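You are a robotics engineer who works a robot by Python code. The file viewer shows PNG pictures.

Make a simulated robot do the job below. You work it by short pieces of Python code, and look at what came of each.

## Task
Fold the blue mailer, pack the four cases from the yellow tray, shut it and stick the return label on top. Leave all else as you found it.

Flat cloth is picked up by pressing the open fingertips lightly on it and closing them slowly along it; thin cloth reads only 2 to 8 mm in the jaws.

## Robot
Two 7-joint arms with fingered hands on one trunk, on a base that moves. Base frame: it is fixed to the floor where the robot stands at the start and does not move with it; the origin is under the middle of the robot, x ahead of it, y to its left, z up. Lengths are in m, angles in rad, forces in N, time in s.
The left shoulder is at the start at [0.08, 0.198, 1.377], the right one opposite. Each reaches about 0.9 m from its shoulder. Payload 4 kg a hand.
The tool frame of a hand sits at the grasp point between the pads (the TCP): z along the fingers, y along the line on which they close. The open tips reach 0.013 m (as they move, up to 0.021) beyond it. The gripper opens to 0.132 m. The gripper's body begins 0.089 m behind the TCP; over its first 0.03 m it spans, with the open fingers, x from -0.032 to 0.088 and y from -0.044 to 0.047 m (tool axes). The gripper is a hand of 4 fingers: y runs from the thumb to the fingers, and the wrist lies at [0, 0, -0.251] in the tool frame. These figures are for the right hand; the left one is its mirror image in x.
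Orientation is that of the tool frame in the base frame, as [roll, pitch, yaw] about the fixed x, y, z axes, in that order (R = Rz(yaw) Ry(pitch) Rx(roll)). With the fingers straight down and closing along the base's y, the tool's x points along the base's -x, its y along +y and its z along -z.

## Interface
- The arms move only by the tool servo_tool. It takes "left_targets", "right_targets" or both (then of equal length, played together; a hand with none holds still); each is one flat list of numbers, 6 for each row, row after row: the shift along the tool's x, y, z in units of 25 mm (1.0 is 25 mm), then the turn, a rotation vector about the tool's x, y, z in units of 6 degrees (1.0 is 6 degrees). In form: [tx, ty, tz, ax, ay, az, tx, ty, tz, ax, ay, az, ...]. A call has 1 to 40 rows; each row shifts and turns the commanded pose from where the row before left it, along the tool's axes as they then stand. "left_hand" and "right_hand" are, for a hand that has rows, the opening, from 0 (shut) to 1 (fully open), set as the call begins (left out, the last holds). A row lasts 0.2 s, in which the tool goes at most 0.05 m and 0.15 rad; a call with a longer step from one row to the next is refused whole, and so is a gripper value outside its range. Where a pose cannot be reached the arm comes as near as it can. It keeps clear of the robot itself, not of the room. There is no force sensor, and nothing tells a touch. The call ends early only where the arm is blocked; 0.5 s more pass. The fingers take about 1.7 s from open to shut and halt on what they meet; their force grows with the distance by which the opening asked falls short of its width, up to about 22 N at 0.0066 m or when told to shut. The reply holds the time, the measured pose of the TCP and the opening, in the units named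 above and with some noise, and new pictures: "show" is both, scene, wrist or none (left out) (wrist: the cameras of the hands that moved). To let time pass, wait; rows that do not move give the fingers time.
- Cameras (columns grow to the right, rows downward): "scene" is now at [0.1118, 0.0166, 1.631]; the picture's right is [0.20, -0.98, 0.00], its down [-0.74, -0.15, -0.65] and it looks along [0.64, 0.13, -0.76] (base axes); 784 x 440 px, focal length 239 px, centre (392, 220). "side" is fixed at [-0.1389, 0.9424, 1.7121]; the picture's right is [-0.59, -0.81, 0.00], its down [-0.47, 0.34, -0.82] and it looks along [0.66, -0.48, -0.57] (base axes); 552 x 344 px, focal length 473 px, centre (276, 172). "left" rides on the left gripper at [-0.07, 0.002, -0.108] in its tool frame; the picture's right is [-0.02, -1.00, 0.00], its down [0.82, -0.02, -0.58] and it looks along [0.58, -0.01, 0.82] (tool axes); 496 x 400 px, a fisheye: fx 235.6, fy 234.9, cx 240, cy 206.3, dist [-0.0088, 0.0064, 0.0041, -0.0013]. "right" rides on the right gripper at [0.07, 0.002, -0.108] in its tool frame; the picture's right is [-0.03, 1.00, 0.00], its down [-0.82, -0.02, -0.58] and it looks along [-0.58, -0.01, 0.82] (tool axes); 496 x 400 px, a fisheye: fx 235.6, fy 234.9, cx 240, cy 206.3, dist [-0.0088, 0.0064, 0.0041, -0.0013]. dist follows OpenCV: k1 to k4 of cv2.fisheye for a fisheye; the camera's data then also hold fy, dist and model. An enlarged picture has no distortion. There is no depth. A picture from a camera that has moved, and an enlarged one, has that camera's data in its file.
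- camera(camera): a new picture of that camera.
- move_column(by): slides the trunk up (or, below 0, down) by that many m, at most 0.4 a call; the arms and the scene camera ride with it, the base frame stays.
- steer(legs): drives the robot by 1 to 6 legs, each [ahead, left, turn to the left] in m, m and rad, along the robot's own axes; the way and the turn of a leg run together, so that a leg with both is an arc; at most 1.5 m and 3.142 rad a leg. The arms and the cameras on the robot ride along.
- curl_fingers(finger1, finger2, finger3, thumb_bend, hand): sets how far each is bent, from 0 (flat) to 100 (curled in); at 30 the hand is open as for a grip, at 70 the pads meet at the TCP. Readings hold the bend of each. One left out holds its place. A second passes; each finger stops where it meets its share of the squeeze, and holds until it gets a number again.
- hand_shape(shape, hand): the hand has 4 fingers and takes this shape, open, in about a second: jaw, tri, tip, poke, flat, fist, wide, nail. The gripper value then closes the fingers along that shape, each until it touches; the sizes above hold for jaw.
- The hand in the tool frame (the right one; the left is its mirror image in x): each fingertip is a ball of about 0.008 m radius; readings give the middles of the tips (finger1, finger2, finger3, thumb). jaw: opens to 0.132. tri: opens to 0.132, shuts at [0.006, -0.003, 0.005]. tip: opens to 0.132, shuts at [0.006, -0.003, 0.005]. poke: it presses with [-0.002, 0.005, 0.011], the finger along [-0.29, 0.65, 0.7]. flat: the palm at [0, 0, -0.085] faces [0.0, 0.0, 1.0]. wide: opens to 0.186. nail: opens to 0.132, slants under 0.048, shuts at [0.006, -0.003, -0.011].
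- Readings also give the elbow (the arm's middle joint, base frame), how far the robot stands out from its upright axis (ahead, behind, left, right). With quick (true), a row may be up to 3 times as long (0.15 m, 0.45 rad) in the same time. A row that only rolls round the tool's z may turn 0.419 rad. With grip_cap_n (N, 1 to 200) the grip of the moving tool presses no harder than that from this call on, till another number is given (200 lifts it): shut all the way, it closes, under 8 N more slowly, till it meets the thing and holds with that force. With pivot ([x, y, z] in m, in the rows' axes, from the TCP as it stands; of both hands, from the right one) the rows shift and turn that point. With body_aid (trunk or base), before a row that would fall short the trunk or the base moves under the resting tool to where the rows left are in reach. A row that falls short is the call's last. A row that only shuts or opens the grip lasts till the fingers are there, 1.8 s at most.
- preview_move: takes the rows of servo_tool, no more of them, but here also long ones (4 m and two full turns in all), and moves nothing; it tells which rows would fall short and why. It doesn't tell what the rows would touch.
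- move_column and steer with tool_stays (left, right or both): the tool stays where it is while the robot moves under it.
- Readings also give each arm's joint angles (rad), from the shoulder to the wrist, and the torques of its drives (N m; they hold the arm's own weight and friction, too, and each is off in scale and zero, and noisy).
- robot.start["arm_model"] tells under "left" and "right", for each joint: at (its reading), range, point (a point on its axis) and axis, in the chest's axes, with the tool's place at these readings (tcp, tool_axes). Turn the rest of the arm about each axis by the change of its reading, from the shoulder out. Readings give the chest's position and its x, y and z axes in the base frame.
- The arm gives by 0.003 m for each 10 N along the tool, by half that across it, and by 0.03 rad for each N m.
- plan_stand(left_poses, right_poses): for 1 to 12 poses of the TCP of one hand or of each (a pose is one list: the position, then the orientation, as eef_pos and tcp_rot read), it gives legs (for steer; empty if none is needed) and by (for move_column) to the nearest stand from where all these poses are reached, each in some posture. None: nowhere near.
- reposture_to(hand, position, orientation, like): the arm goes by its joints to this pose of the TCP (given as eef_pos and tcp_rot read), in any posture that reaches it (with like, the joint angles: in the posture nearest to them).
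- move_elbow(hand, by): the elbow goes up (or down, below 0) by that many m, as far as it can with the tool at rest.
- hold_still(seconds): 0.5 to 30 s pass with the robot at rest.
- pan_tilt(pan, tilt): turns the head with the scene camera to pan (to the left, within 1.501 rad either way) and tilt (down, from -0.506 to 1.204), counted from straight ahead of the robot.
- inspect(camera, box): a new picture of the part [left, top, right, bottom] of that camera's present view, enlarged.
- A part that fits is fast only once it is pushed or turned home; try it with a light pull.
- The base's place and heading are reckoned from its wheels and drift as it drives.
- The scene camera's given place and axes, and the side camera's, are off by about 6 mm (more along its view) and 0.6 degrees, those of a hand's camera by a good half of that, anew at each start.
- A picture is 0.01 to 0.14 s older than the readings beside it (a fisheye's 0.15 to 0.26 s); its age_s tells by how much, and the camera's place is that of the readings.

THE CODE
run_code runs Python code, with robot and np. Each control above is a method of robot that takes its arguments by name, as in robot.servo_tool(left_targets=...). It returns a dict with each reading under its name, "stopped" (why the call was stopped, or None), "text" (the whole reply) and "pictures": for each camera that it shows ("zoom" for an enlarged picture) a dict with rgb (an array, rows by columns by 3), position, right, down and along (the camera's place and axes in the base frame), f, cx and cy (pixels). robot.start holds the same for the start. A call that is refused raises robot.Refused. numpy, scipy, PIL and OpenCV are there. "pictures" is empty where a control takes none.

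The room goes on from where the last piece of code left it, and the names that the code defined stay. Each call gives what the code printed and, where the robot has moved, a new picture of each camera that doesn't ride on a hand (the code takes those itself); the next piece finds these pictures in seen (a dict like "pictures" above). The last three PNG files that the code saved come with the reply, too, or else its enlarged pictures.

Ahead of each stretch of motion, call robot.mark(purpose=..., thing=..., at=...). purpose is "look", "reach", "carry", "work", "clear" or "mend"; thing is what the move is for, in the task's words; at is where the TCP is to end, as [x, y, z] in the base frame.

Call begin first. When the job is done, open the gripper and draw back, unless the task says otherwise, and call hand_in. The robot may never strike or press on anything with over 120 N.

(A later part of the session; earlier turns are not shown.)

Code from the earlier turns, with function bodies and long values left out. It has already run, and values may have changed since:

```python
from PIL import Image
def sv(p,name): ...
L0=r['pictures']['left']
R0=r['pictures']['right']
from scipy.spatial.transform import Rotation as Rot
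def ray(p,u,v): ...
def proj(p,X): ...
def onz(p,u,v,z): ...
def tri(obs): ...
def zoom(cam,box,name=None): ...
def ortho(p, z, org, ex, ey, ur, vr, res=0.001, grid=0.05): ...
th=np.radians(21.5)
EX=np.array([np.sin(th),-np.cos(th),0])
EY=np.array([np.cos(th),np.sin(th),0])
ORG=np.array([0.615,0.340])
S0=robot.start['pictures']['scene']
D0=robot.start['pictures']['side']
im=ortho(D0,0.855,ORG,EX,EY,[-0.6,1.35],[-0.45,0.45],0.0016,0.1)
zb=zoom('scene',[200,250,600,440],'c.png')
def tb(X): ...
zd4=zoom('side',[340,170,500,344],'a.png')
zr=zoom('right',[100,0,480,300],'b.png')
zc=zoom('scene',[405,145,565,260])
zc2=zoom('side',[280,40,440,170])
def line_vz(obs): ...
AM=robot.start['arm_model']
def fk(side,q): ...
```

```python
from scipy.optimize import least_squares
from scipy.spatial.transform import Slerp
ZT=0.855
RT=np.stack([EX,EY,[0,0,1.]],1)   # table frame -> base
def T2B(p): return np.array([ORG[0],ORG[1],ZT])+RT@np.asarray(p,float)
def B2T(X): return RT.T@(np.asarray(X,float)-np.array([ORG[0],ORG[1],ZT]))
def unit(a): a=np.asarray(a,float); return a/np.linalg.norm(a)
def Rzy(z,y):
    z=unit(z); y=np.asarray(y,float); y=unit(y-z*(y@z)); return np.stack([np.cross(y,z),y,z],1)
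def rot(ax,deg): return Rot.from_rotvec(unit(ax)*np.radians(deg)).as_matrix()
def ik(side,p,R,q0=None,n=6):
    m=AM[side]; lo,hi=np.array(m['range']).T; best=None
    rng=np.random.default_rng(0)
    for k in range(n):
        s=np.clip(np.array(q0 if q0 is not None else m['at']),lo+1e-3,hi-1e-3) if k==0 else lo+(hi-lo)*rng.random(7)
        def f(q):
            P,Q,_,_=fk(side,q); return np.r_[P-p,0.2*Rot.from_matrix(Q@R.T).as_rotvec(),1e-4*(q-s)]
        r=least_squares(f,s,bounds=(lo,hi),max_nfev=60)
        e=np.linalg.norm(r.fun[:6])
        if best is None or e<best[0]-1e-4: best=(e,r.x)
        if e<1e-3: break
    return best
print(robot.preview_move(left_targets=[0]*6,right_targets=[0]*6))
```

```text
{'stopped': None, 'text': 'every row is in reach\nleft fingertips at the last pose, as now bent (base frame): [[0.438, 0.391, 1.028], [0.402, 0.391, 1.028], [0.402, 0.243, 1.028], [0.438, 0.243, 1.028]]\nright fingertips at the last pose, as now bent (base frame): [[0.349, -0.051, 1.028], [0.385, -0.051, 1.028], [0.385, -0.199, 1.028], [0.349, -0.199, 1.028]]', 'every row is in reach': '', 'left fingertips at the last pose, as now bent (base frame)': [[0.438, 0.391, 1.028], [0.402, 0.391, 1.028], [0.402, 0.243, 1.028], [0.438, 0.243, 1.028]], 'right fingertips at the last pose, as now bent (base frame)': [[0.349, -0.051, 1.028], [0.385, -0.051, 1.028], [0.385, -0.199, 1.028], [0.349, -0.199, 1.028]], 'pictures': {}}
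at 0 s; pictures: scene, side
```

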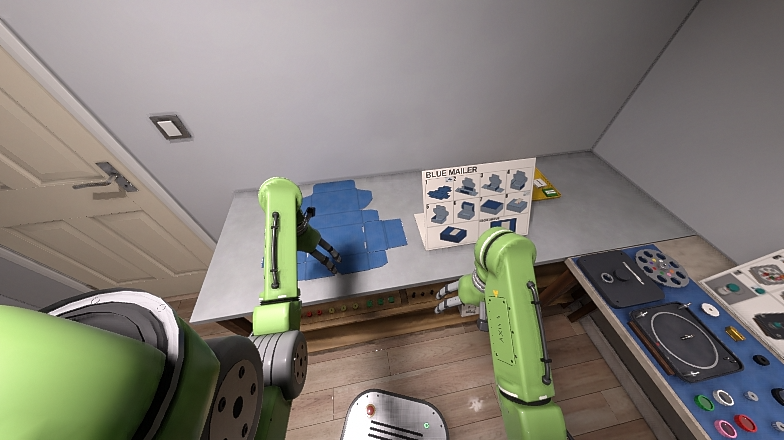

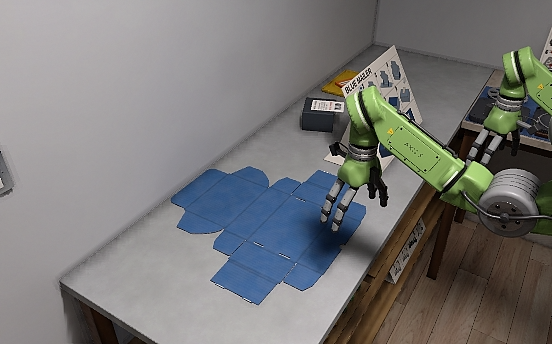

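```python
RC=np.array([[0,1,0],[-1,0,0],[0,0,1.]])  # table axes -> chest axes (robot square to table)
def chk(side,p,R,stand=(-0.04,-0.53),zc=1.377):
    pc=RC@(np.array(p)-np.array([stand[0],stand[1],zc-ZT])); e,q=ik(side,pc,RC@R)
    return round(e,4),np.round(q,2)
def lean(az,tilt):
    # tool z for a hand whose wrist leans toward azimuth az (deg, from +u, ccw) by tilt
    a,t=np.radians(az),np.radians(tilt); return np.array([-np.cos(a)*np.sin(t),-np.sin(a)*np.sin(t),-np.cos(t)])
for nm,s,p,R in [
 ('hold','right',[0.03,0.03,0.015],Rzy(lean(0,10),[0,1,0])),
 ('hold','right',[0.03,0.03,0.015],Rzy(lean(0,10),[0,-1,0])),
 ('hold2','right',[-0.01,-0.09,0.015],Rzy(lean(-70,35),[0,1,0])),
 ('hold2','right',[-0.01,-0.09,0.015],Rzy(lean(-70,35),[0,-1,0])),
 ('nail','left',[-0.07,-0.14,0.015],Rzy(lean(-90,25),[0,1,0])),
 ('nail','left',[-0.07,-0.14,0.015],Rzy(lean(-90,25),[0,-1,0])),
 ('nail end','left',[-0.07,-0.03,0.07],Rzy(lean(-90,35),[0,1,0])),
 ('nail end','left',[-0.07,-0.03,0.07],Rzy(lean(-90,35),[0,-1,0])),
 ('wing','left',[-0.19,0.125,0.015],Rzy(lean(180,25),[1,0,0])),
 ('wing','left',[-0.19,0.125,0.015],Rzy(lean(180,25),[-1,0,0])),
 ('wing','left',[-0.19,0.125,0.035],Rzy(lean(180,60),[-1,0,0])),
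 ('wing','left',[-0.14,0.125,0.035],Rzy(lean(180,60),[1,0,0])),
 ]:
    print(nm,s,np.round(R[:,1],1),chk(s,p,R))
```

```text
hold right [0. 1. 0.] (np.float64(0.0), array([-0.17,  0.21,  0.6 ,  0.86,  2.65,  2.01,  2.66]))
hold right [ 0. -1.  0.] (np.float64(0.0), array([-0.17,  0.16,  0.77,  0.69,  2.69,  1.93, -0.45]))
hold2 right [0.1 0.8 0.5] (np.float64(0.0292), array([-0.34, -0.12, -0.21,  2.17,  2.81,  1.52,  3.  ]))
hold2 right [-0.1 -0.8 -0.5] (np.float64(0.0), array([-0.48, -0.71,  0.84,  1.52,  2.71,  1.23,  0.23]))
nail left [0.  0.9 0.4] (np.float64(0.0), array([-0.68, -0.84,  1.14,  1.33,  0.17, -1.54,  1.17]))
nail left [-0.  -0.9 -0.4] (np.float64(0.0), array([-0.68, -0.83,  1.12,  1.35,  0.18, -1.55, -1.97]))
nail end left [0.  0.8 0.6] (np.float64(0.0), array([-0.54, -0.61,  1.13,  1.24,  0.1 , -1.46,  0.99]))
nail end left [-0.  -0.8 -0.6] (np.float64(0.0), array([-0.54, -0.69,  1.28,  1.11,  0.07, -1.39, -2.16]))
wing left [0.9 0.  0.4] (np.float64(0.0), array([ 0.1 ,  0.95, -0.03,  0.4 ,  0.94, -1.66, -1.27]))
wing left [-0.9 -0.  -0.4] (np.float64(0.0), array([ 0.1 ,  0.94,  0.02,  0.34,  0.94, -1.64,  1.86]))
wing left [-0.5 -0.  -0.9] (np.float64(0.0342), array([ 0.28,  1.02, -0.21,  0.33,  1.51, -1.75,  1.6 ]))
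wing left [0.5 0.  0.9] (np.float64(0.0278), array([ 0.2 ,  1.02, -0.21,  0.33,  1.52, -1.69, -1.53]))
at 0 s; pictures: none, as the robot has not moved
```

```python
LAST={}; CMD={}
def meas(r,s): return np.array(r[s+'_eef_pos']),Rot.from_euler('xyz',r[s+'_tcp_rot']).as_matrix()
def upd(r):
    LAST.update({k:v for k,v in r.items() if k not in('pictures',)}); return r
def sync(*ss):
    for s in (ss or ('left','right')): CMD[s]=meas(LAST,s)
def cmdT(s): return B2T(CMD[s][0]),RT.T@CMD[s][1]
def measT(s):
    p,R=meas(LAST,s); return B2T(p),RT.T@R
def tipsT(s):
    p,R=measT(s); return p+np.array(LAST[s+'_fingertips'])@R.T
def status(*ss):
    print('t',LAST['time'],'stopped',LAST['stopped'])
    for s in (ss or ('left','right')):
        p,R=measT(s); pc,Rc=cmdT(s)
        print(s,'p',p,'err mm',np.round(1000*(p-pc),1),'rot err deg',np.round(np.degrees(Rot.from_matrix(R@Rc.T).as_rotvec()),1),'w',LAST[s+'_grip_width'],LAST[s+'_shape'],LAST[s+'_bend'])
        print('  q',LAST[s+'_joint angles'],'tq',LAST[s+'_joint torques'])
        print('  tips',np.round(tipsT(s),4).tolist())
def dense(s,wps,blend=True):
    P=[cmdT(s)]+[(np.asarray(p,float),R) for p,R in wps]
    ps=[];Rs=[]
    for (p0,R0_),(p1,R1) in zip(P[:-1],P[1:]):
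        rv=Rot.from_matrix(R0_.T@R1).as_rotvec()
        n=max(2,int(np.ceil(max(np.linalg.norm(p1-p0)/0.002,np.linalg.norm(rv)/0.006))))
        for t in np.arange(n)/n: ps.append(p0+(p1-p0)*t); Rs.append(R0_@Rot.from_rotvec(rv*t).as_matrix())
    ps.append(P[-1][0]);Rs.append(P[-1][1])
    return np.array(ps),Rs
def cost(ps,Rs,v,w):
    dp=np.linalg.norm(np.diff(ps,axis=0),axis=1); dr=np.array([Rot.from_matrix(a.T@b).magnitude() for a,b in zip(Rs[:-1],Rs[1:])])
    return np.r_[0,np.cumsum(np.maximum(dp/v,dr/w)+1e-9)]
def sample(ps,Rs,c,n,ease=True):
    vel=np.ones(n)
    if ease and n>=4: vel[0]=vel[-1]=0.55
    ts=np.cumsum(vel)/vel.sum()*c[-1]; out=[]
    for t in ts:
        i=min(np.searchsorted(c,t,'right')-1,len(c)-2); f=min(1,(t-c[i])/(c[i+1]-c[i]))
        out.append((ps[i]+(ps[i+1]-ps[i])*f,Rs[i]@Rot.from_rotvec(Rot.from_matrix(Rs[i].T@Rs[i+1]).as_rotvec()*f).as_matrix()))
    return out
def plan(left=None,right=None,v=0.04,w=0.135,n=None):
    D={}
    for s,wps in(('left',left),('right',right)):
        if wps: ps,Rs=dense(s,wps); D[s]=(ps,Rs,cost(ps,Rs,v,w))
    m=max(d[2][-1] for d in D.values()); N=int(np.ceil(m)); N=N+1 if N>=3 else max(N,1)
    if n: N=max(N,n)
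    return {s:sample(*d,N) for s,d in D.items()}
def torows(start,poses):
    p0,R0_=start; rows=[]
    for p,R in poses:
        rows+=list(R0_.T@(p-p0)/0.025)+list(Rot.from_matrix(R0_.T@R).as_rotvec()/np.radians(6)); p0,R0_=p,R
    return [float(x) for x in rows]
def prev(pl):
    k=max(1,int(np.ceil(len(next(iter(pl.values())))/40)))
    return robot.preview_move(**{s+'_targets':torows(cmdT(s),ps[::-1][::k][::-1]) for s,ps in pl.items()})['text']
def run(pl,lh=None,rh=None,**kw):
    N=len(next(iter(pl.values())))
    for i in range(0,N,40):
        a={s+'_targets':torows(cmdT(s),ps[i:i+40]) for s,ps in pl.items()}
        if lh is not None: a['left_hand']=float(lh)
        if rh is not None: a['right_hand']=float(rh)
        r=upd(robot.servo_tool(**a,**kw))
        for s,ps in pl.items():
            p,R=ps[i:i+40][-1]; CMD[s]=(T2B(p),RT@R)
        if r['stopped']: print('STOPPED',r['stopped']); print(r['text'][:600]); break
    return r
def mark(purpose,thing,p): robot.mark(purpose=purpose,thing=thing,at=[float(x) for x in T2B(p)])
upd(robot.start); sync()
d=T2B([-0.04,-0.53,0])[:2]-np.array([0.0005,-0.0016]); a=th/2
leg=np.array([[np.cos(a),np.sin(a)],[-np.sin(a),np.cos(a)]])@d/(np.sin(a)/a)
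mark('reach','blue mailer',[0.03,0.03,0.015])
r=upd(robot.steer(legs=[[float(leg[0]),float(leg[1]),float(th)]])); sync()
print(r['text']); print(B2T(list(r['robot x, y, heading'][:2])+[ZT]))
```

```text
time: 2.3
left_eef_pos: [0.3833, 0.6319, 1.0299]
left_tcp_rot: [-3.14, -0.004, -2.771]
left_grip_width: 0.132
left_shape: jaw
left_bend: [30.0, 30.0, 30.0, 30.0]
left_fingertips: [[-0.0179, 0.0742, 0.005], [0.0175, 0.0743, 0.0049], [0.0173, -0.0738, 0.0048], [-0.018, -0.0739, 0.0051]]
left_joint angles: [0.337, -0.604, 1.663, 0.948, 1.131, -2.681, 2.367]
left_joint torques: [0.47, 3.36, 11.34, 6.76, 0.2, -0.16, -0.17]
left_elbow: [0.159, 0.4408, 1.1902]
right_eef_pos: [0.4923, 0.2012, 1.0322]
right_tcp_rot: [-3.139, -0.003, -2.771]
right_grip_width: 0.132
right_shape: jaw
right_bend: [30.0, 30.0, 30.0, 30.0]
right_fingertips: [[0.0181, 0.0738, 0.0056], [-0.0177, 0.0747, 0.0049], [-0.0175, -0.0738, 0.0046], [0.0177, -0.0739, 0.0051]]
right_joint angles: [-0.248, -0.892, 1.637, 1.314, 1.845, 2.862, 0.524]
right_joint torques: [-0.86, 5.19, 10.57, 7.82, -0.16, 0.09, 0.04]
right_elbow: [0.258, 0.0335, 1.1748]
trunk travel left (down, up): [-0.787, 0.053]
robot x, y, heading: [0.1041, 0.1828, 0.371]
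stands out: [0.518, 0.275, 0.402, 0.293]
chest position: [0.1059, 0.1859, 1.3762]
chest axes: [[0.9323, 0.3616, -0.0024], [-0.3616, 0.9323, -0.0019], [0.0016, 0.0027, 1.0]]
head pan, tilt: [0.197, 0.857]
[-0.041 -0.533  0.   ]
at 2 s; pictures: scene, side
```

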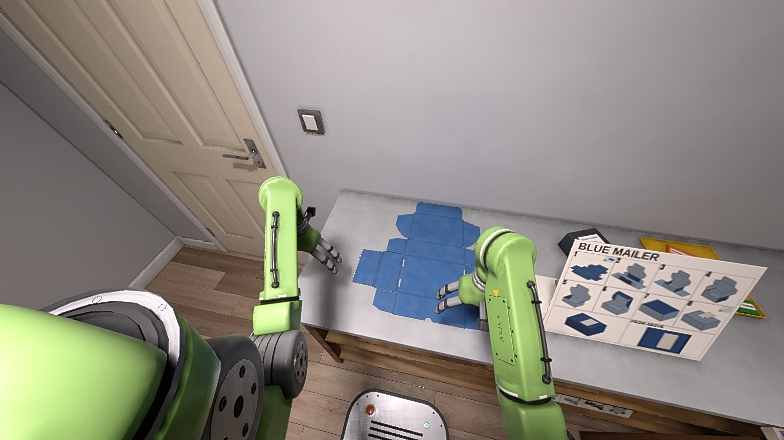

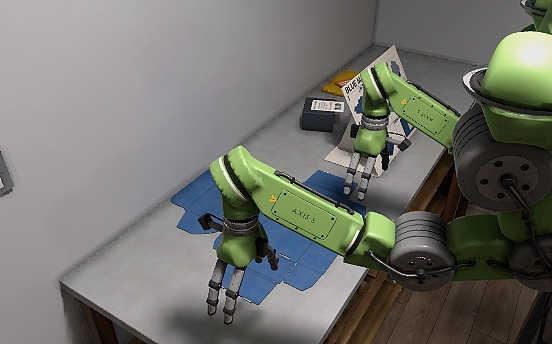

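```python
def cam(c):
    return robot.camera(camera=c)['pictures'][c]
def meta(p): return {k:v for k,v in p.items() if k!='rgb'}
zs=zoom('scene',[340,195,520,335]); zr=zoom('right',[130,80,496,380]); zl=zoom('left',[200,0,496,200])
print(meta(zr)); print(meta(zl)); print(zs['rgb'].shape,zs['f'])
for p,n in [(zs,'a'),(zr,'b'),(zl,'c')]:
    im=ortho(p,0.858,ORG,EX,EY,[-0.32,0.32],[-0.22,0.42],0.0006); Image.fromarray(im).save(n+'.png')
```

```text
{'position': array([0.4287, 0.1777, 1.1421]), 'right': array([-0.3389,  0.9408, -0.0036]), 'down': array([0.7685, 0.279 , 0.5758]), 'along': array([ 0.5428,  0.1923, -0.8175]), 'f': 115.6, 'cx': 247.8, 'cy': 247.8, 'age_s': 0.18}
{'position': array([0.4476, 0.6594, 1.1397]), 'right': array([ 0.3839, -0.9234,  0.0022]), 'down': array([-0.7533, -0.3118,  0.5792]), 'along': array([-0.534 , -0.224 , -0.8153]), 'f': 208.2, 'cx': 49.2, 'cy': 446.4, 'age_s': 0.186}
(440, 784, 3) 752.0
at 2 s; pictures: a.png, b.png, c.png
```

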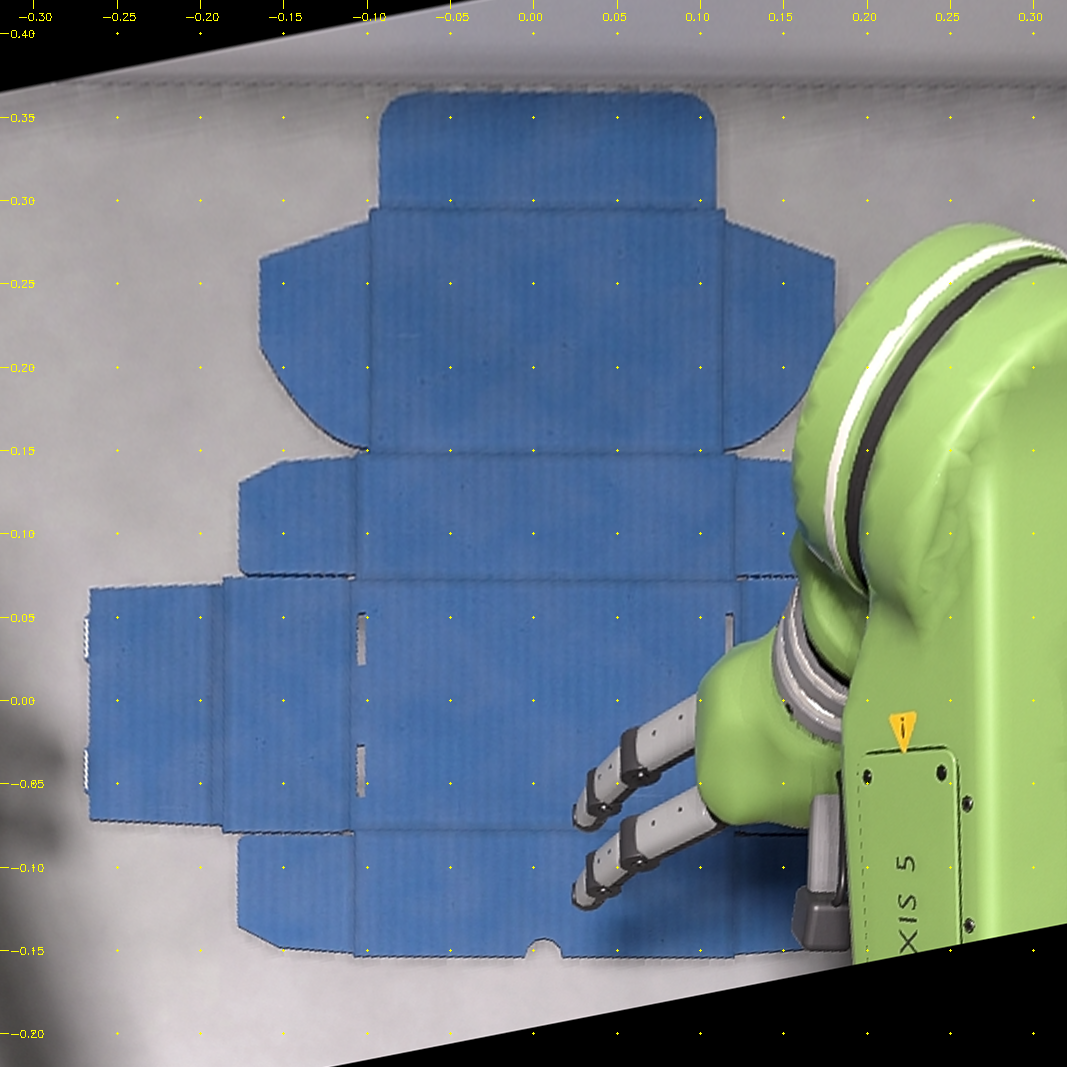

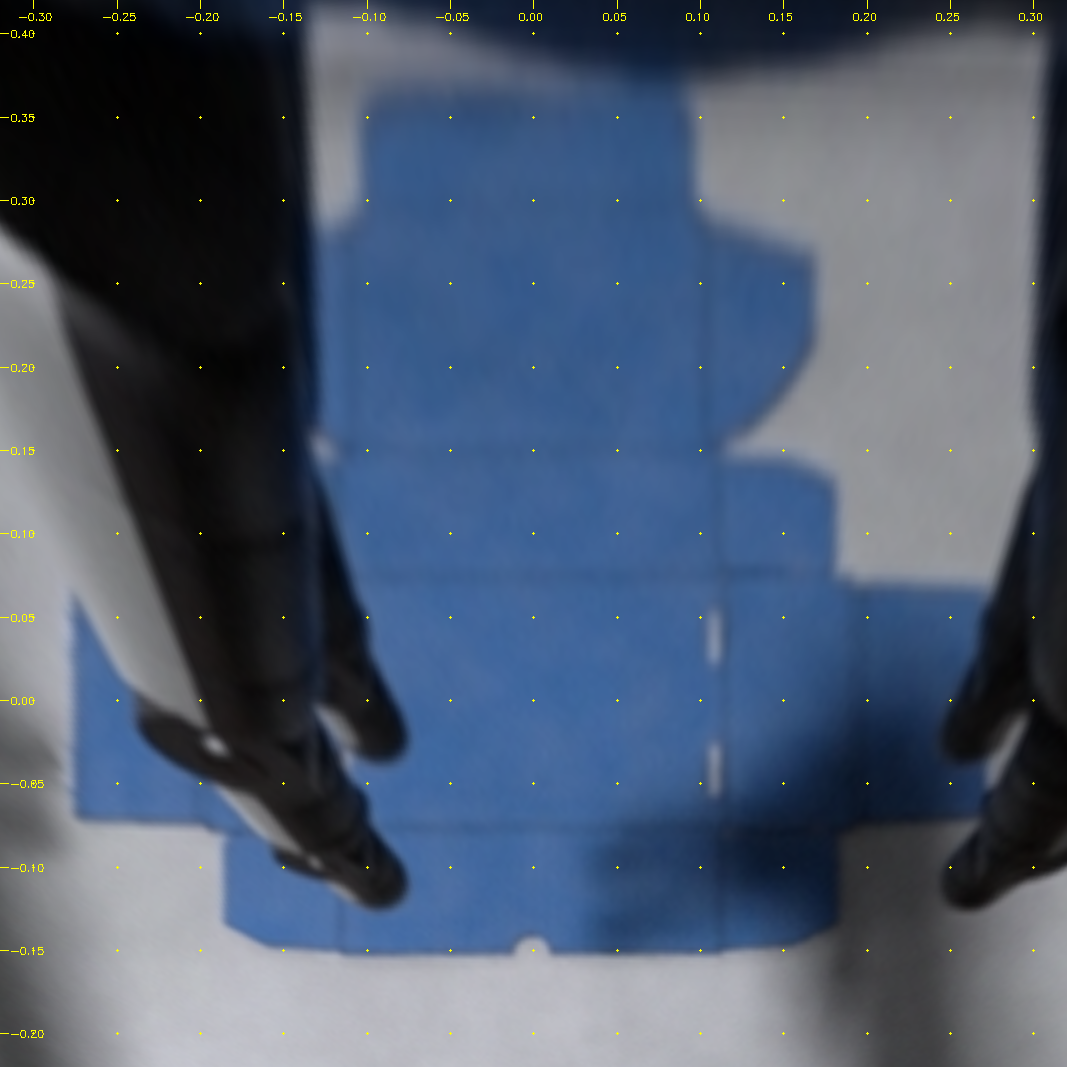

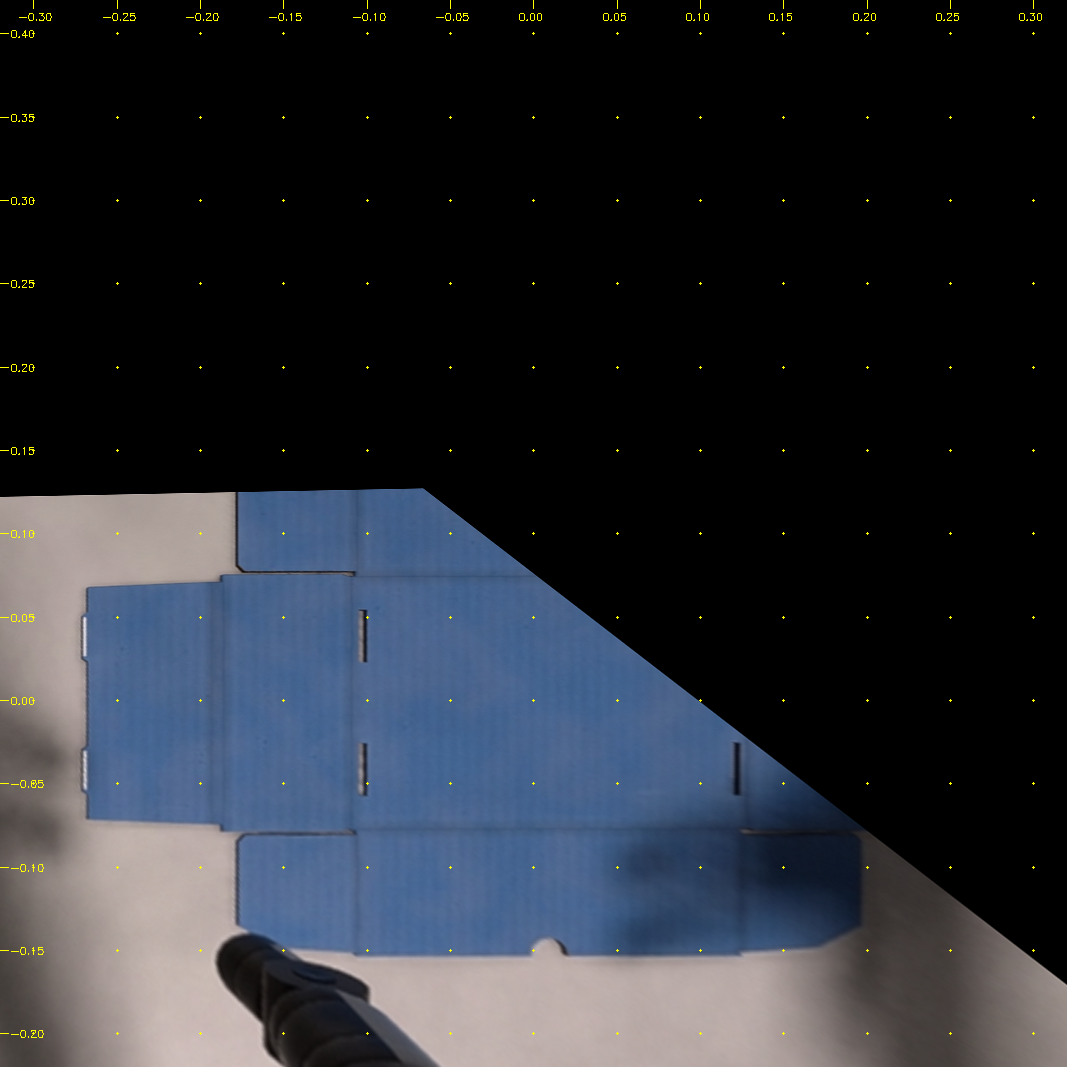

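```python
Rh=Rzy(lean(0,10),[0,-1,0]); Rn=Rzy(lean(-90,25),[0,1,0])
pl=plan(left=[([-0.07,-0.16,0.05],Rn)],right=[([0.035,0.025,0.034],Rh)])
print(len(pl['left']),prev(pl))
mark('reach','front wall of the blue mailer',[-0.07,-0.16,0.05])
upd(robot.hand_shape(shape='nail',hand='left'))
print(LAST['left_fingertips'],LAST['left_bend'],LAST['left_grip_width'])
r=run(pl,lh=0.34,rh=0.0)
status(); print(LAST['left_fingertips'],LAST['right_fingertips'])
L=cam('left');R_=cam('right');sv(L,'a.png');sv(R_,'b.png')
```

```text
13 every row is in reach
left fingertips at the last pose, as now bent (base frame): [[0.509, 0.353, 0.934], [0.496, 0.386, 0.934], [0.371, 0.337, 0.871], [0.385, 0.304, 0.871]]
right fingertips at the last pose, as now bent (base frame): [[0.588, 0.271, 0.882], [0.575, 0.304, 0.888], [0.712, 0.358, 0.889], [0.725, 0.325, 0.882]]
[[-0.0179, 0.0742, 0.005], [0.0175, 0.0743, 0.0049], [0.0173, -0.0738, 0.0048], [-0.018, -0.0739, 0.0051]] [30.0, 30.0, 30.0, 30.0] 0.132
STOPPED stopped in row 4 (right hand): the arm was blocked; the commanded pose is now the measured one
time: 4.3
left_eef_pos: [0.3927, 0.5836, 1.012]
left_tcp_rot: [3.068, 0.052, -3.025]
left_grip_width: 0.077
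left_shape: nail
left_bend: [51.0, 51.0, 51.0, 43.0]
left_fingertips: [[-0.0182, 0.0398, 0.0006], [0.0176, 0.0405, 0.0008], [0.0179, -0.0408, 0.0005], [-0.018, -0.0495, 0.0047]]
left_joint angles: [0.182, -0.723, 1.497, 1.267, 0.986, -2.567, 2.15]
left_joint torques: [-2.95, 1.59, 11.02, 6.31, 0.14, -0.1, -0.09]
left_elbow: [0.135, 0.4118, 1.1563]
right_eef_pos: [0.5175, 0.2182, 1.0087]
right_tcp_rot: [3.122, 0.014, -2.511]
right_grip_width: 0.1096
right_shape: jaw
right_bend: [38.0, 38.
t 4.3 stopped stopped in row 4 (right hand): the arm was blocked; the commanded pose is now the measured one
left p [-0.3081 -0.1176  0.157 ] err mm [-238.1   42.4  107. ] rot err deg [-15.7 -16.1  73.7] w 0.077 nail [51.0, 51.0, 51.0, 43.0]
  q [0.182, -0.723, 1.497, 1.267, 0.986, -2.567, 2.15] tq [-2.95, 1.59, 11.02, 6.31, 0.14, -0.1, -0.09]
  tips [[-0.3419, -0.0899, 0.1603], [-0.3518, -0.1243, 0.1583], [-0.2733, -0.1451, 0.1526], [-0.256, -0.1123, 0.1496]]
right p [ 0.0776 -0.1354  0.1537] err mm [  42.6 -160.4  119.7] rot err deg [ -7.   -7.1 -75.1] w 0.1096 jaw [38.0, 38.0, 38.0, 36.0]
  q [-0.237, -0.698, 1.485, 1.25, 1.983, 2.733, 0.379] tq [0.25, 7.34, 10.28, 7.43, 0.04, -0.06, 0.04]
  tips [[0.0237, -0.1683, 0.1486], [0.0149, -0.1333, 0.1489], [0.131, -0.1022, 0.1477], [0.1424, -0.1372, 0.1457]]
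[[-0.0182, 0.0398, 0.0006], [0.0176, 0.0405, 0.0008], [0.0179, -0.0408, 0.0005], [-0.018, -0.0495, 0.0047]] [[0.0183, 0.0603, 0.006], [-0.0177, 0.06, 0.0062], [-0.0185, -0.0602, 0.0051], [0.0183, -0.0624, 0.0065]]
at 5 s; pictures: scene, side, a.png, b.png
```

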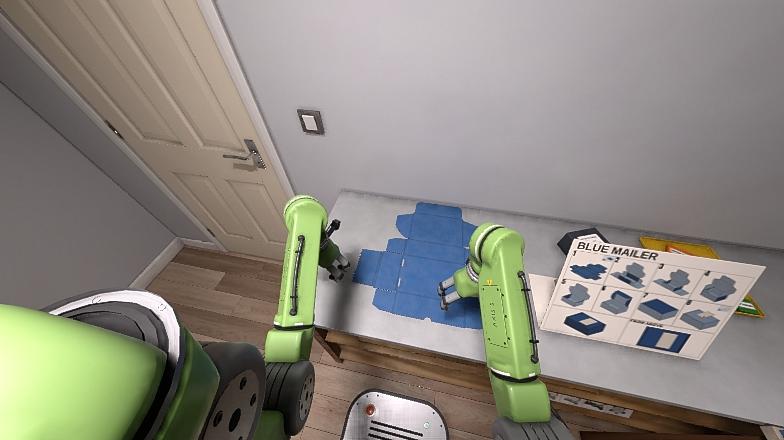

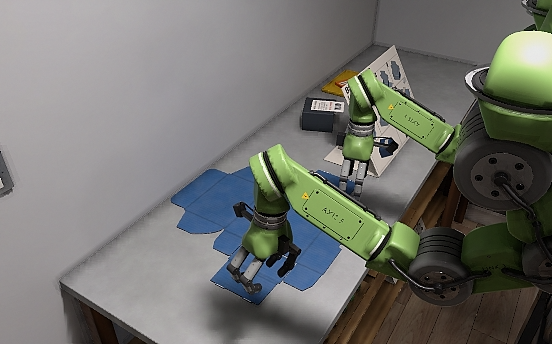

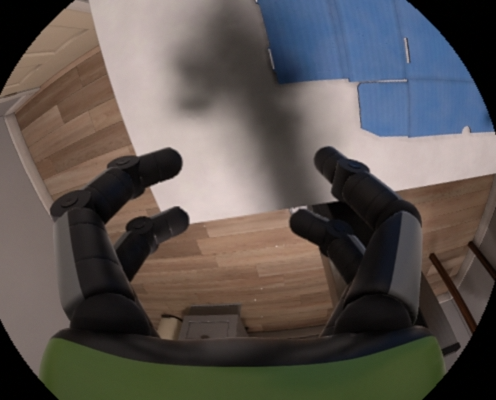

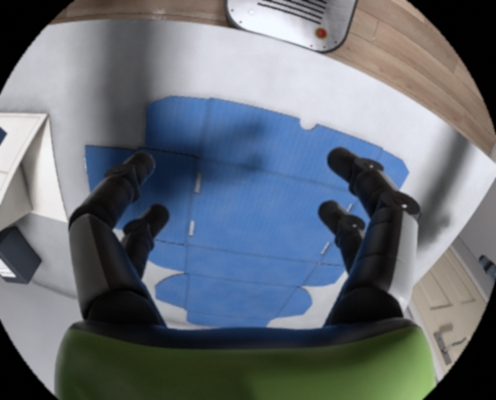

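```python
print(r['text'])
sync()
def chestT():
    return B2T(LAST['chest position']),RT.T@np.array(LAST['chest axes']).T
def armpts(s,q=None):
    c,Rc=chestT(); P,Q,pts,ax=fk(s,q if q is not None else LAST[s+'_joint angles']); return c+pts@Rc.T, c+Rc@P
for s in('left','right'): print(armpts(s))
zoom('side',[320,50,552,200],'a.png')
```

```text
time: 4.3
left_eef_pos: [0.3927, 0.5836, 1.012]
left_tcp_rot: [3.068, 0.052, -3.025]
left_grip_width: 0.077
left_shape: nail
left_bend: [51.0, 51.0, 51.0, 43.0]
left_fingertips: [[-0.0182, 0.0398, 0.0006], [0.0176, 0.0405, 0.0008], [0.0179, -0.0408, 0.0005], [-0.018, -0.0495, 0.0047]]
left_joint angles: [0.182, -0.723, 1.497, 1.267, 0.986, -2.567, 2.15]
left_joint torques: [-2.95, 1.59, 11.02, 6.31, 0.14, -0.1, -0.09]
left_elbow: [0.135, 0.4118, 1.1563]
right_eef_pos: [0.5175, 0.2182, 1.0087]
right_tcp_rot: [3.122, 0.014, -2.511]
right_grip_width: 0.1096
right_shape: jaw
right_bend: [38.0, 38.0, 38.0, 36.0]
right_fingertips: [[0.0183, 0.0603, 0.006], [-0.0177, 0.06, 0.0062], [-0.0185, -0.0602, 0.0051], [0.0183, -0.0624, 0.0065]]
right_joint angles: [-0.237, -0.698, 1.485, 1.25, 1.983, 2.733, 0.379]
right_joint torques: [0.25, 7.34, 10.28, 7.43, 0.04, -0.06, 0.04]
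right_elbow: [0.2807, 0.0454, 1.1548]
left joints allow a turn about the tool's z of: [5.411, 0.0]
right joints allow a turn about the tool's z of: [2.618, -3.491]
trunk travel left (down, up): [-0.787, 0.053]
robot x, y, heading: [0.104, 0.1826, 0.371]
stands out: [0.5, 0.275, 0.347, 0.288]
chest position: [0.1044, 0.1819, 1.3777]
chest axes: [[0.9324, 0.3615, -0.0012], [-0.3615, 0.9324, -0.0005], [0.0009, 0.0009, 1.0]]
head pan, tilt: [0.197, 0.857]
stopped in row 4 (right hand): the arm was blocked; the commanded pose is now the measured one
(array([[-0.2368, -0.4535,  0.6228],
       [-0.2367, -0.4536,  0.5228],
       [-0.2171, -0.5629,  0.3969],
       [-0.2423, -0.422 ,  0.302 ],
       [-0.2604, -0.3202,  0.314 ],
       [-0.293 , -0.1381,  0.4081],
       [-0.2972, -0.1332,  0.3384]]), array([-0.3081, -0.1203,  0.1578]))
(array([[ 0.1583, -0.4557,  0.6229],
       [ 0.1584, -0.4557,  0.5229],
       [ 0.1831, -0.5607,  0.3943],
       [ 0.15  , -0.4202,  0.3011],
       [ 0.1262, -0.3195,  0.3128],
       [ 0.0838, -0.1391,  0.4061],
       [ 0.0823, -0.1385,  0.3361]]), array([ 0.0787, -0.137 ,  0.1547]))
at 7 s; pictures: a.png
```

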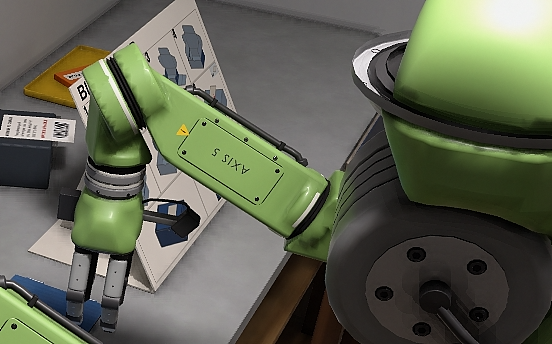

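```python
def camR(p): return np.stack([p['right'],p['down'],p['along']],1)
MOUNT={}
for s,p in(('left',L0),('right',R0)):
    P,Q=meas(robot.start,s); MOUNT[s]=(Q.T@(p['position']-P),Q.T@camR(p)); print(s,MOUNT[s][0],MOUNT[s][1].T.round(3).tolist())
for s in('left','right'):
    for k in range(3):
        p=cam(s); Q=camR(p)@MOUNT[s][1].T; P=p['position']-Q@MOUNT[s][0]
        print(s,P,Rot.from_matrix(Q).as_euler('xyz'))
print(robot.preview_move(left_targets=[0]*6,right_targets=[0]*6)['text'])
L=cam('left'); zoom('left',[100,110,400,300],'a.png')
```

```text
left [-0.0687  0.0003 -0.1066] [[-0.024, -1.0, -0.001], [0.816, -0.019, -0.577], [0.577, -0.015, 0.816]]
right [ 0.0691  0.0015 -0.11  ] [[-0.025, 1.0, 0.002], [-0.818, -0.02, -0.575], [-0.575, -0.016, 0.818]]
left [0.3929 0.5855 1.0139] [ 3.0652  0.052  -3.0266]
left [0.3929 0.5855 1.0139] [ 3.0652  0.052  -3.0266]
left [0.3929 0.5855 1.0139] [ 3.0652  0.052  -3.0266]
right [0.5165 0.2178 1.0071] [ 3.1208  0.0171 -2.5114]
right [0.5165 0.2178 1.0071] [ 3.1208  0.0171 -2.5114]
right [0.5165 0.2178 1.0071] [ 3.1208  0.0171 -2.5114]
every row is in reach
left fingertips at the last pose, as now bent (base frame): [[0.405, 0.615, 1.027], [0.369, 0.611, 1.025], [0.376, 0.55, 1.02], [0.412, 0.555, 1.022]]
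right fingertips at the last pose, as now bent (base frame): [[0.497, 0.215, 1.003], [0.526, 0.236, 1.004], [0.538, 0.22, 1.003], [0.51, 0.197, 1.003]]
at 8 s; pictures: scene, side, a.png
```

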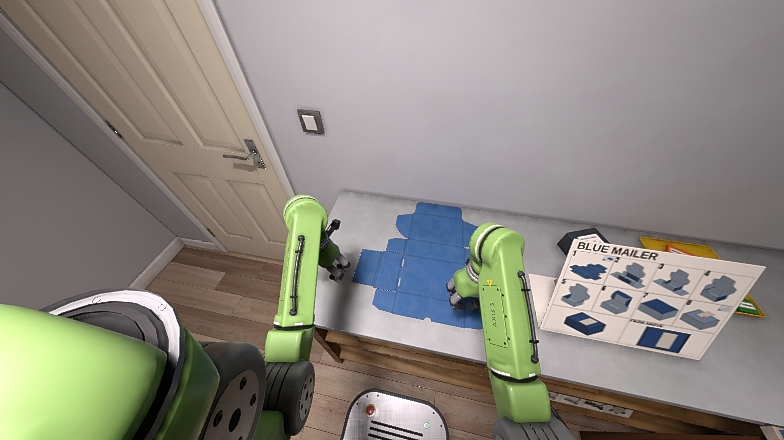

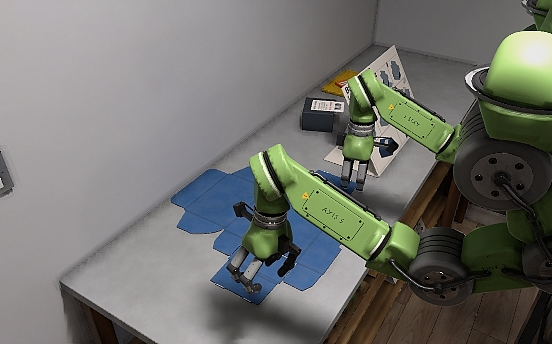

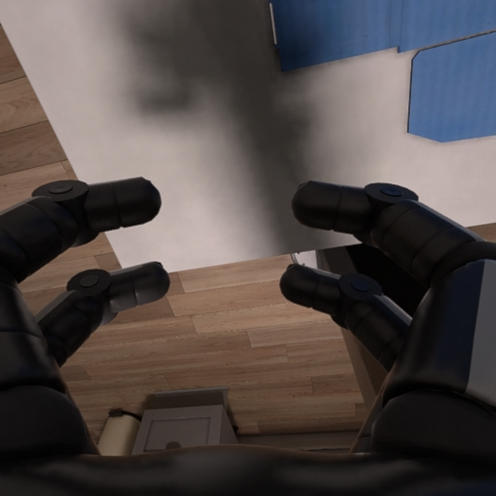

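```python
zoom('side',[220,235,312,292],'a.png'); zoom('left',[140,135,220,195],'b.png'); zoom('scene',[310,235,370,295],'c.png')
for s,P in(('left',[0.3927,0.5836,1.012]),('right',[0.5175,0.2182,1.0087])):
    p=cam(s); Q=meas(LAST,s)[1]; print(p['position']-Q@np.array([-0.07 if s=='left' else 0.07,0.002,-0.108]))
```

```text
[0.3919 0.5834 1.0123]
[0.5173 0.2177 1.009 ]
at 8 s; pictures: a.png, b.png, c.png
```

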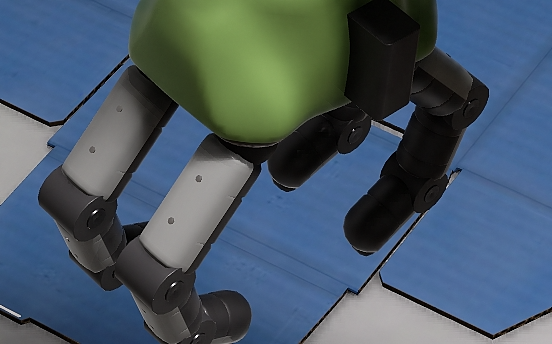

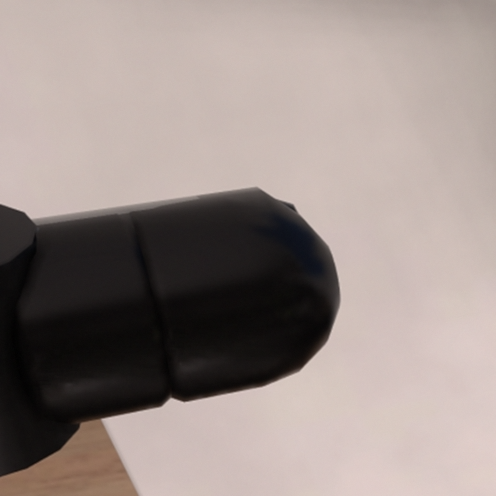

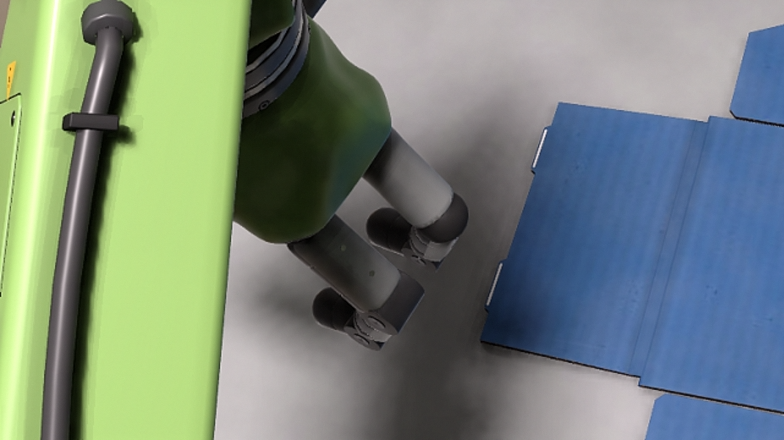

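```python
z1=zoom('left',[40,110,240,300],'a.png'); z2=zoom('left',[250,110,450,300],'b.png')
def totool(p,s):
    P,Q=meas(LAST,s); q=dict(p); Qc=camR(p); M=MOUNT[s][1]
    q['position']=np.array([-0.07 if s=='left' else 0.07,0.002,-0.108]); q['right'],q['down'],q['along']=M[:,0],M[:,1],M[:,2]; return q
def onx(p,u,v,x):
    o,d=ray(p,u,v); return o+d*(x-o[0])/d[0]
zt=totool(z1,'left'); print(meta(zt)); 
Lt=totool(L0,'left')
print(proj(Lt,np.array(robot.start['left_fingertips'])))
Rt=totool(R0,'right')
print(proj(Rt,np.array(robot.start['right_fingertips'])))
im=Image.fromarray(L0['rgb']).crop((50,120,450,260)).resize((1600,560),Image.BICUBIC); im.save('c.png')
```

```text
{'position': array([-0.07 ,  0.002, -0.108]), 'right': array([-0.0244, -0.9997, -0.001 ]), 'down': array([ 0.8163, -0.0193, -0.5774]), 'along': array([ 0.5771, -0.0149,  0.8165]), 'f': 399.5, 'cx': 495.8, 'cy': 251.7, 'age_s': 0.173}
[[113.0497 164.8286]
 [126.0843 213.6925]
 [351.2343 217.7606]
 [366.676  170.0401]]
[[366.2395 164.5342]
 [354.6442 214.4343]
 [129.0361 218.8451]
 [113.7419 171.1627]]
at 8 s; pictures: a.png, b.png, c.png
```

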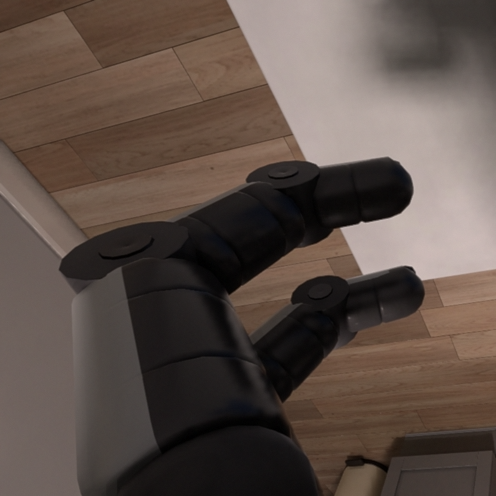

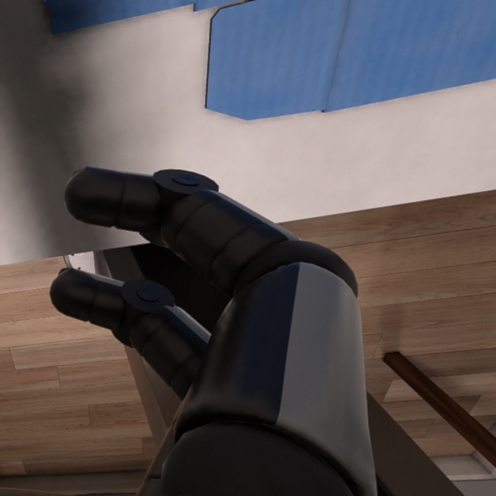

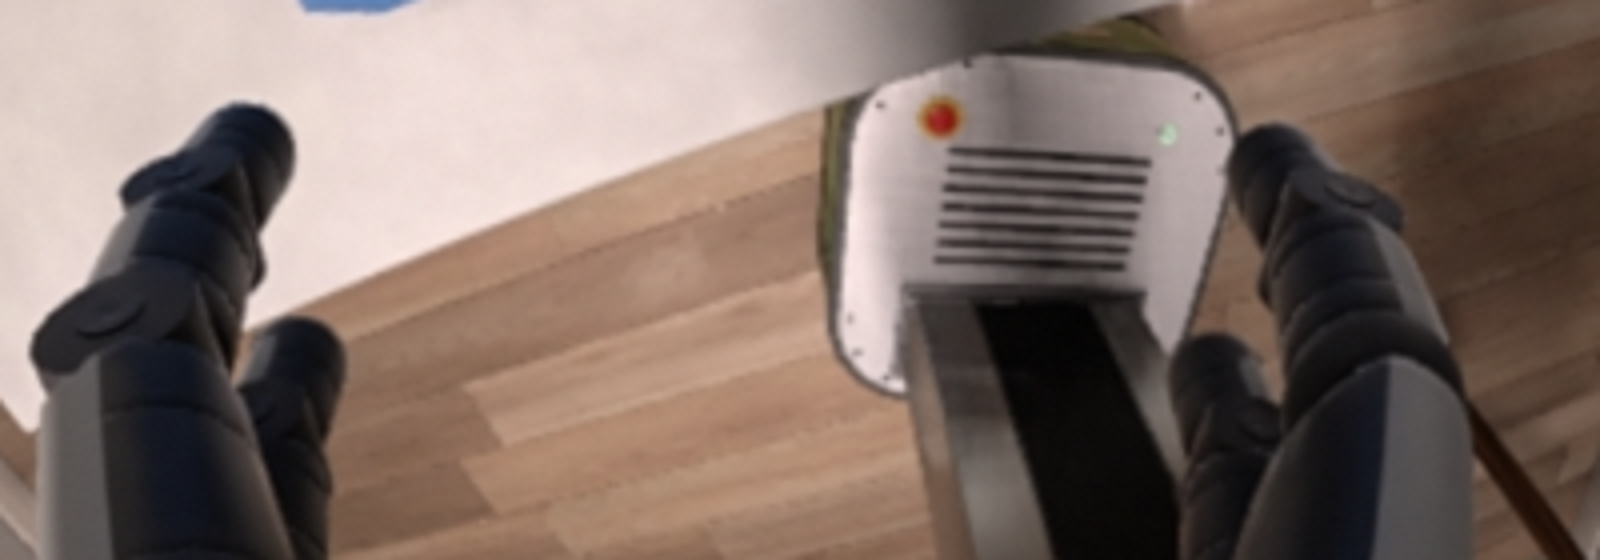

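```python
print('DIP',onx(zt,283,174,-0.0275),'PIP',onx(zt,126,240,-0.0285),'tip',onx(zt,383,188,-0.018))
print('DIP2',onx(zt,319,290,0.0085),'tip2',onx(zt,400,292,0.018),'nail2',onx(zt,413,270,0.018),'nail',onx(zt,399,163,-0.018))
im=Image.fromarray(R0['rgb']).crop((50,120,450,260)).resize((1600,560),Image.BICUBIC); im.save('a.png')
zoom('right',[170,110,320,260],'b.png')
```

```text
DIP [-0.0275  0.0534 -0.0164] PIP [-0.0285  0.0677 -0.0479] tip [-0.018   0.033  -0.0039]
DIP2 [ 0.0085  0.0522 -0.0183] tip2 [ 0.018   0.0315 -0.0077] nail2 [0.018  0.0292 0.0042] nail [-0.018   0.032   0.0143]
at 8 s; pictures: a.png, b.png
```

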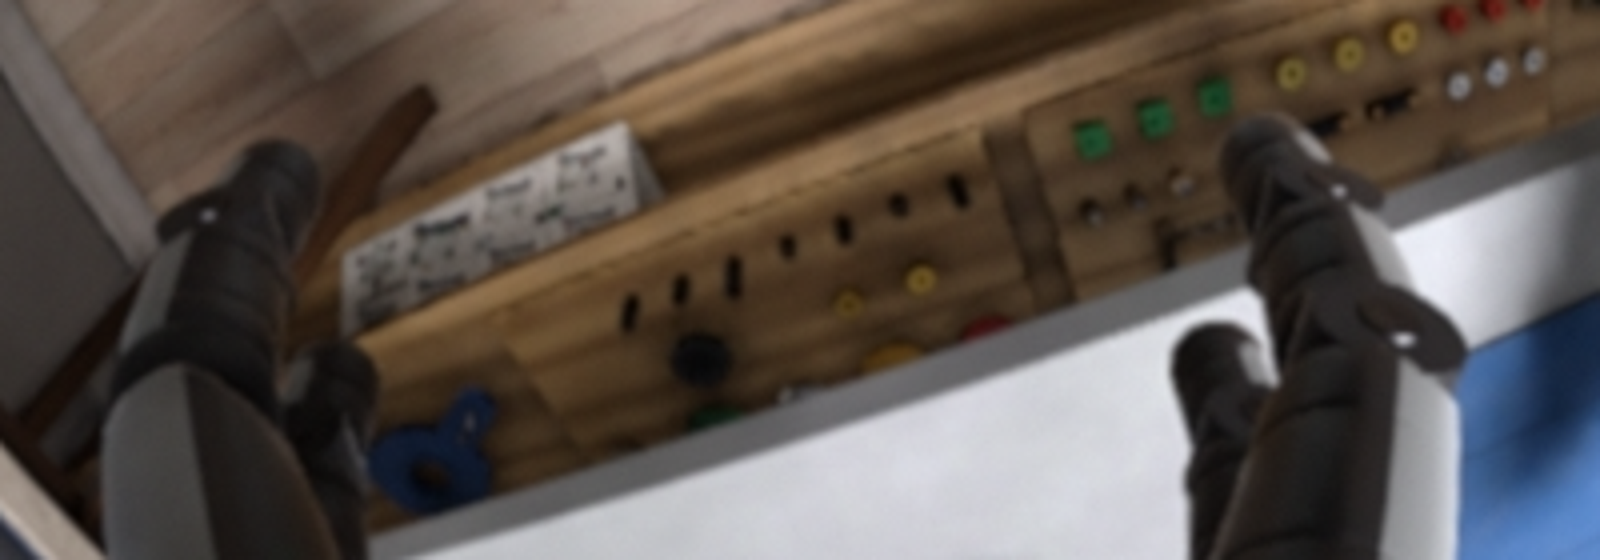

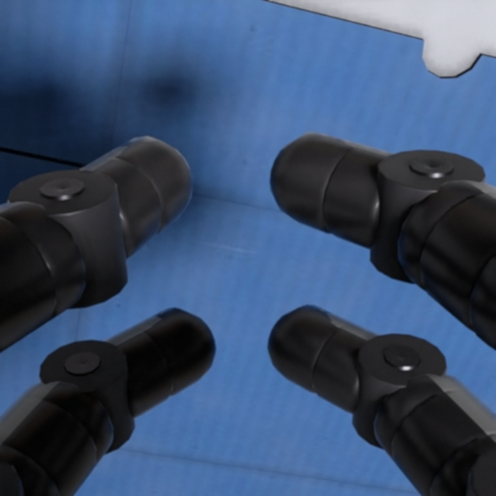

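```python
def run(pl,lh=None,rh=None,**kw):
    N=len(next(iter(pl.values())))
    for i in range(0,N,40):
        a={s+'_targets':torows(cmdT(s),ps[i:i+40]) for s,ps in pl.items()}
        if lh is not None: a['left_hand']=float(lh)
        if rh is not None: a['right_hand']=float(rh)
        r=upd(robot.servo_tool(**a,**kw))
        if r['stopped']:
            print('STOPPED',r['stopped']); sync(*pl.keys()); break
        for s,ps in pl.items():
            p,R=ps[i:i+40][-1]; CMD[s]=(T2B(p),RT@R)
    return r
Rn=Rzy(lean(-90,15),[0,1,0])
pl=plan(left=[([-0.07,-0.15,0.045],Rn)],right=[([0.035,0.025,0.036],Rh)],v=0.03,w=0.095)
print(len(pl['left']),prev(pl))
r=run(pl,lh=0.34,rh=0.0)
status(); print(LAST['left_fingertips'],LAST['right_fingertips'])
L=cam('left');R_=cam('right');sv(L,'a.png');sv(R_,'b.png')
```

```text
15 every row is in reach
left fingertips at the last pose, as now bent (base frame): [[0.479, 0.343, 0.92], [0.466, 0.376, 0.92], [0.41, 0.354, 0.904], [0.424, 0.321, 0.904]]
right fingertips at the last pose, as now bent (base frame): [[0.648, 0.297, 0.883], [0.635, 0.33, 0.889], [0.654, 0.337, 0.889], [0.669, 0.305, 0.883]]
STOPPED stopped in row 1 (left hand): the arm was blocked; the commanded pose is now the measured one
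t 8.6 stopped stopped in row 1 (left hand): the arm was blocked; the commanded pose is now the measured one
left p [-0.3092 -0.1185  0.1568] err mm [0. 0. 0.] rot err deg [0. 0. 0.] w 0.0431 nail [60.0, 60.0, 60.0, 44.0]
  q [0.182, -0.723, 1.499, 1.264, 0.99, -2.569, 2.152] tq [-0.53, 0.33, 10.76, 6.52, 0.02, -0.06, -0.13]
  tips [[-0.3337, -0.0951, 0.1709], [-0.3421, -0.1292, 0.1689], [-0.2829, -0.1446, 0.1648], [-0.2749, -0.1095, 0.1663]]
right p [ 0.0788 -0.1351  0.1535] err mm [0. 0. 0.] rot err deg [0. 0. 0.] w 0.0 jaw [71.0, 71.0, 71.0, 70.0]
  q [-0.236, -0.696, 1.482, 1.251, 1.986, 2.731, 0.379] tq [-0.45, 6.86, 10.68, 7.72, -0.04, 0.08, -0.01]
  tips [[0.0773, -0.1536, 0.1475], [0.068, -0.1194, 0.1476], [0.0797, -0.1164, 0.1482], [0.09, -0.1505, 0.1481]]
[[-0.017, 0.0306, -0.011], [0.0181, 0.03, -0.0109], [0.018, -0.0313, -0.0113], [-0.018, -0.0301, -0.0108]] [[0.0176, 0.006, 0.0059], [-0.0178, 0.0063, 0.0063], [-0.0178, -0.0057, 0.0054], [0.0178, -0.0071, 0.005]]
at 9 s; pictures: scene, side, a.png, b.png
```

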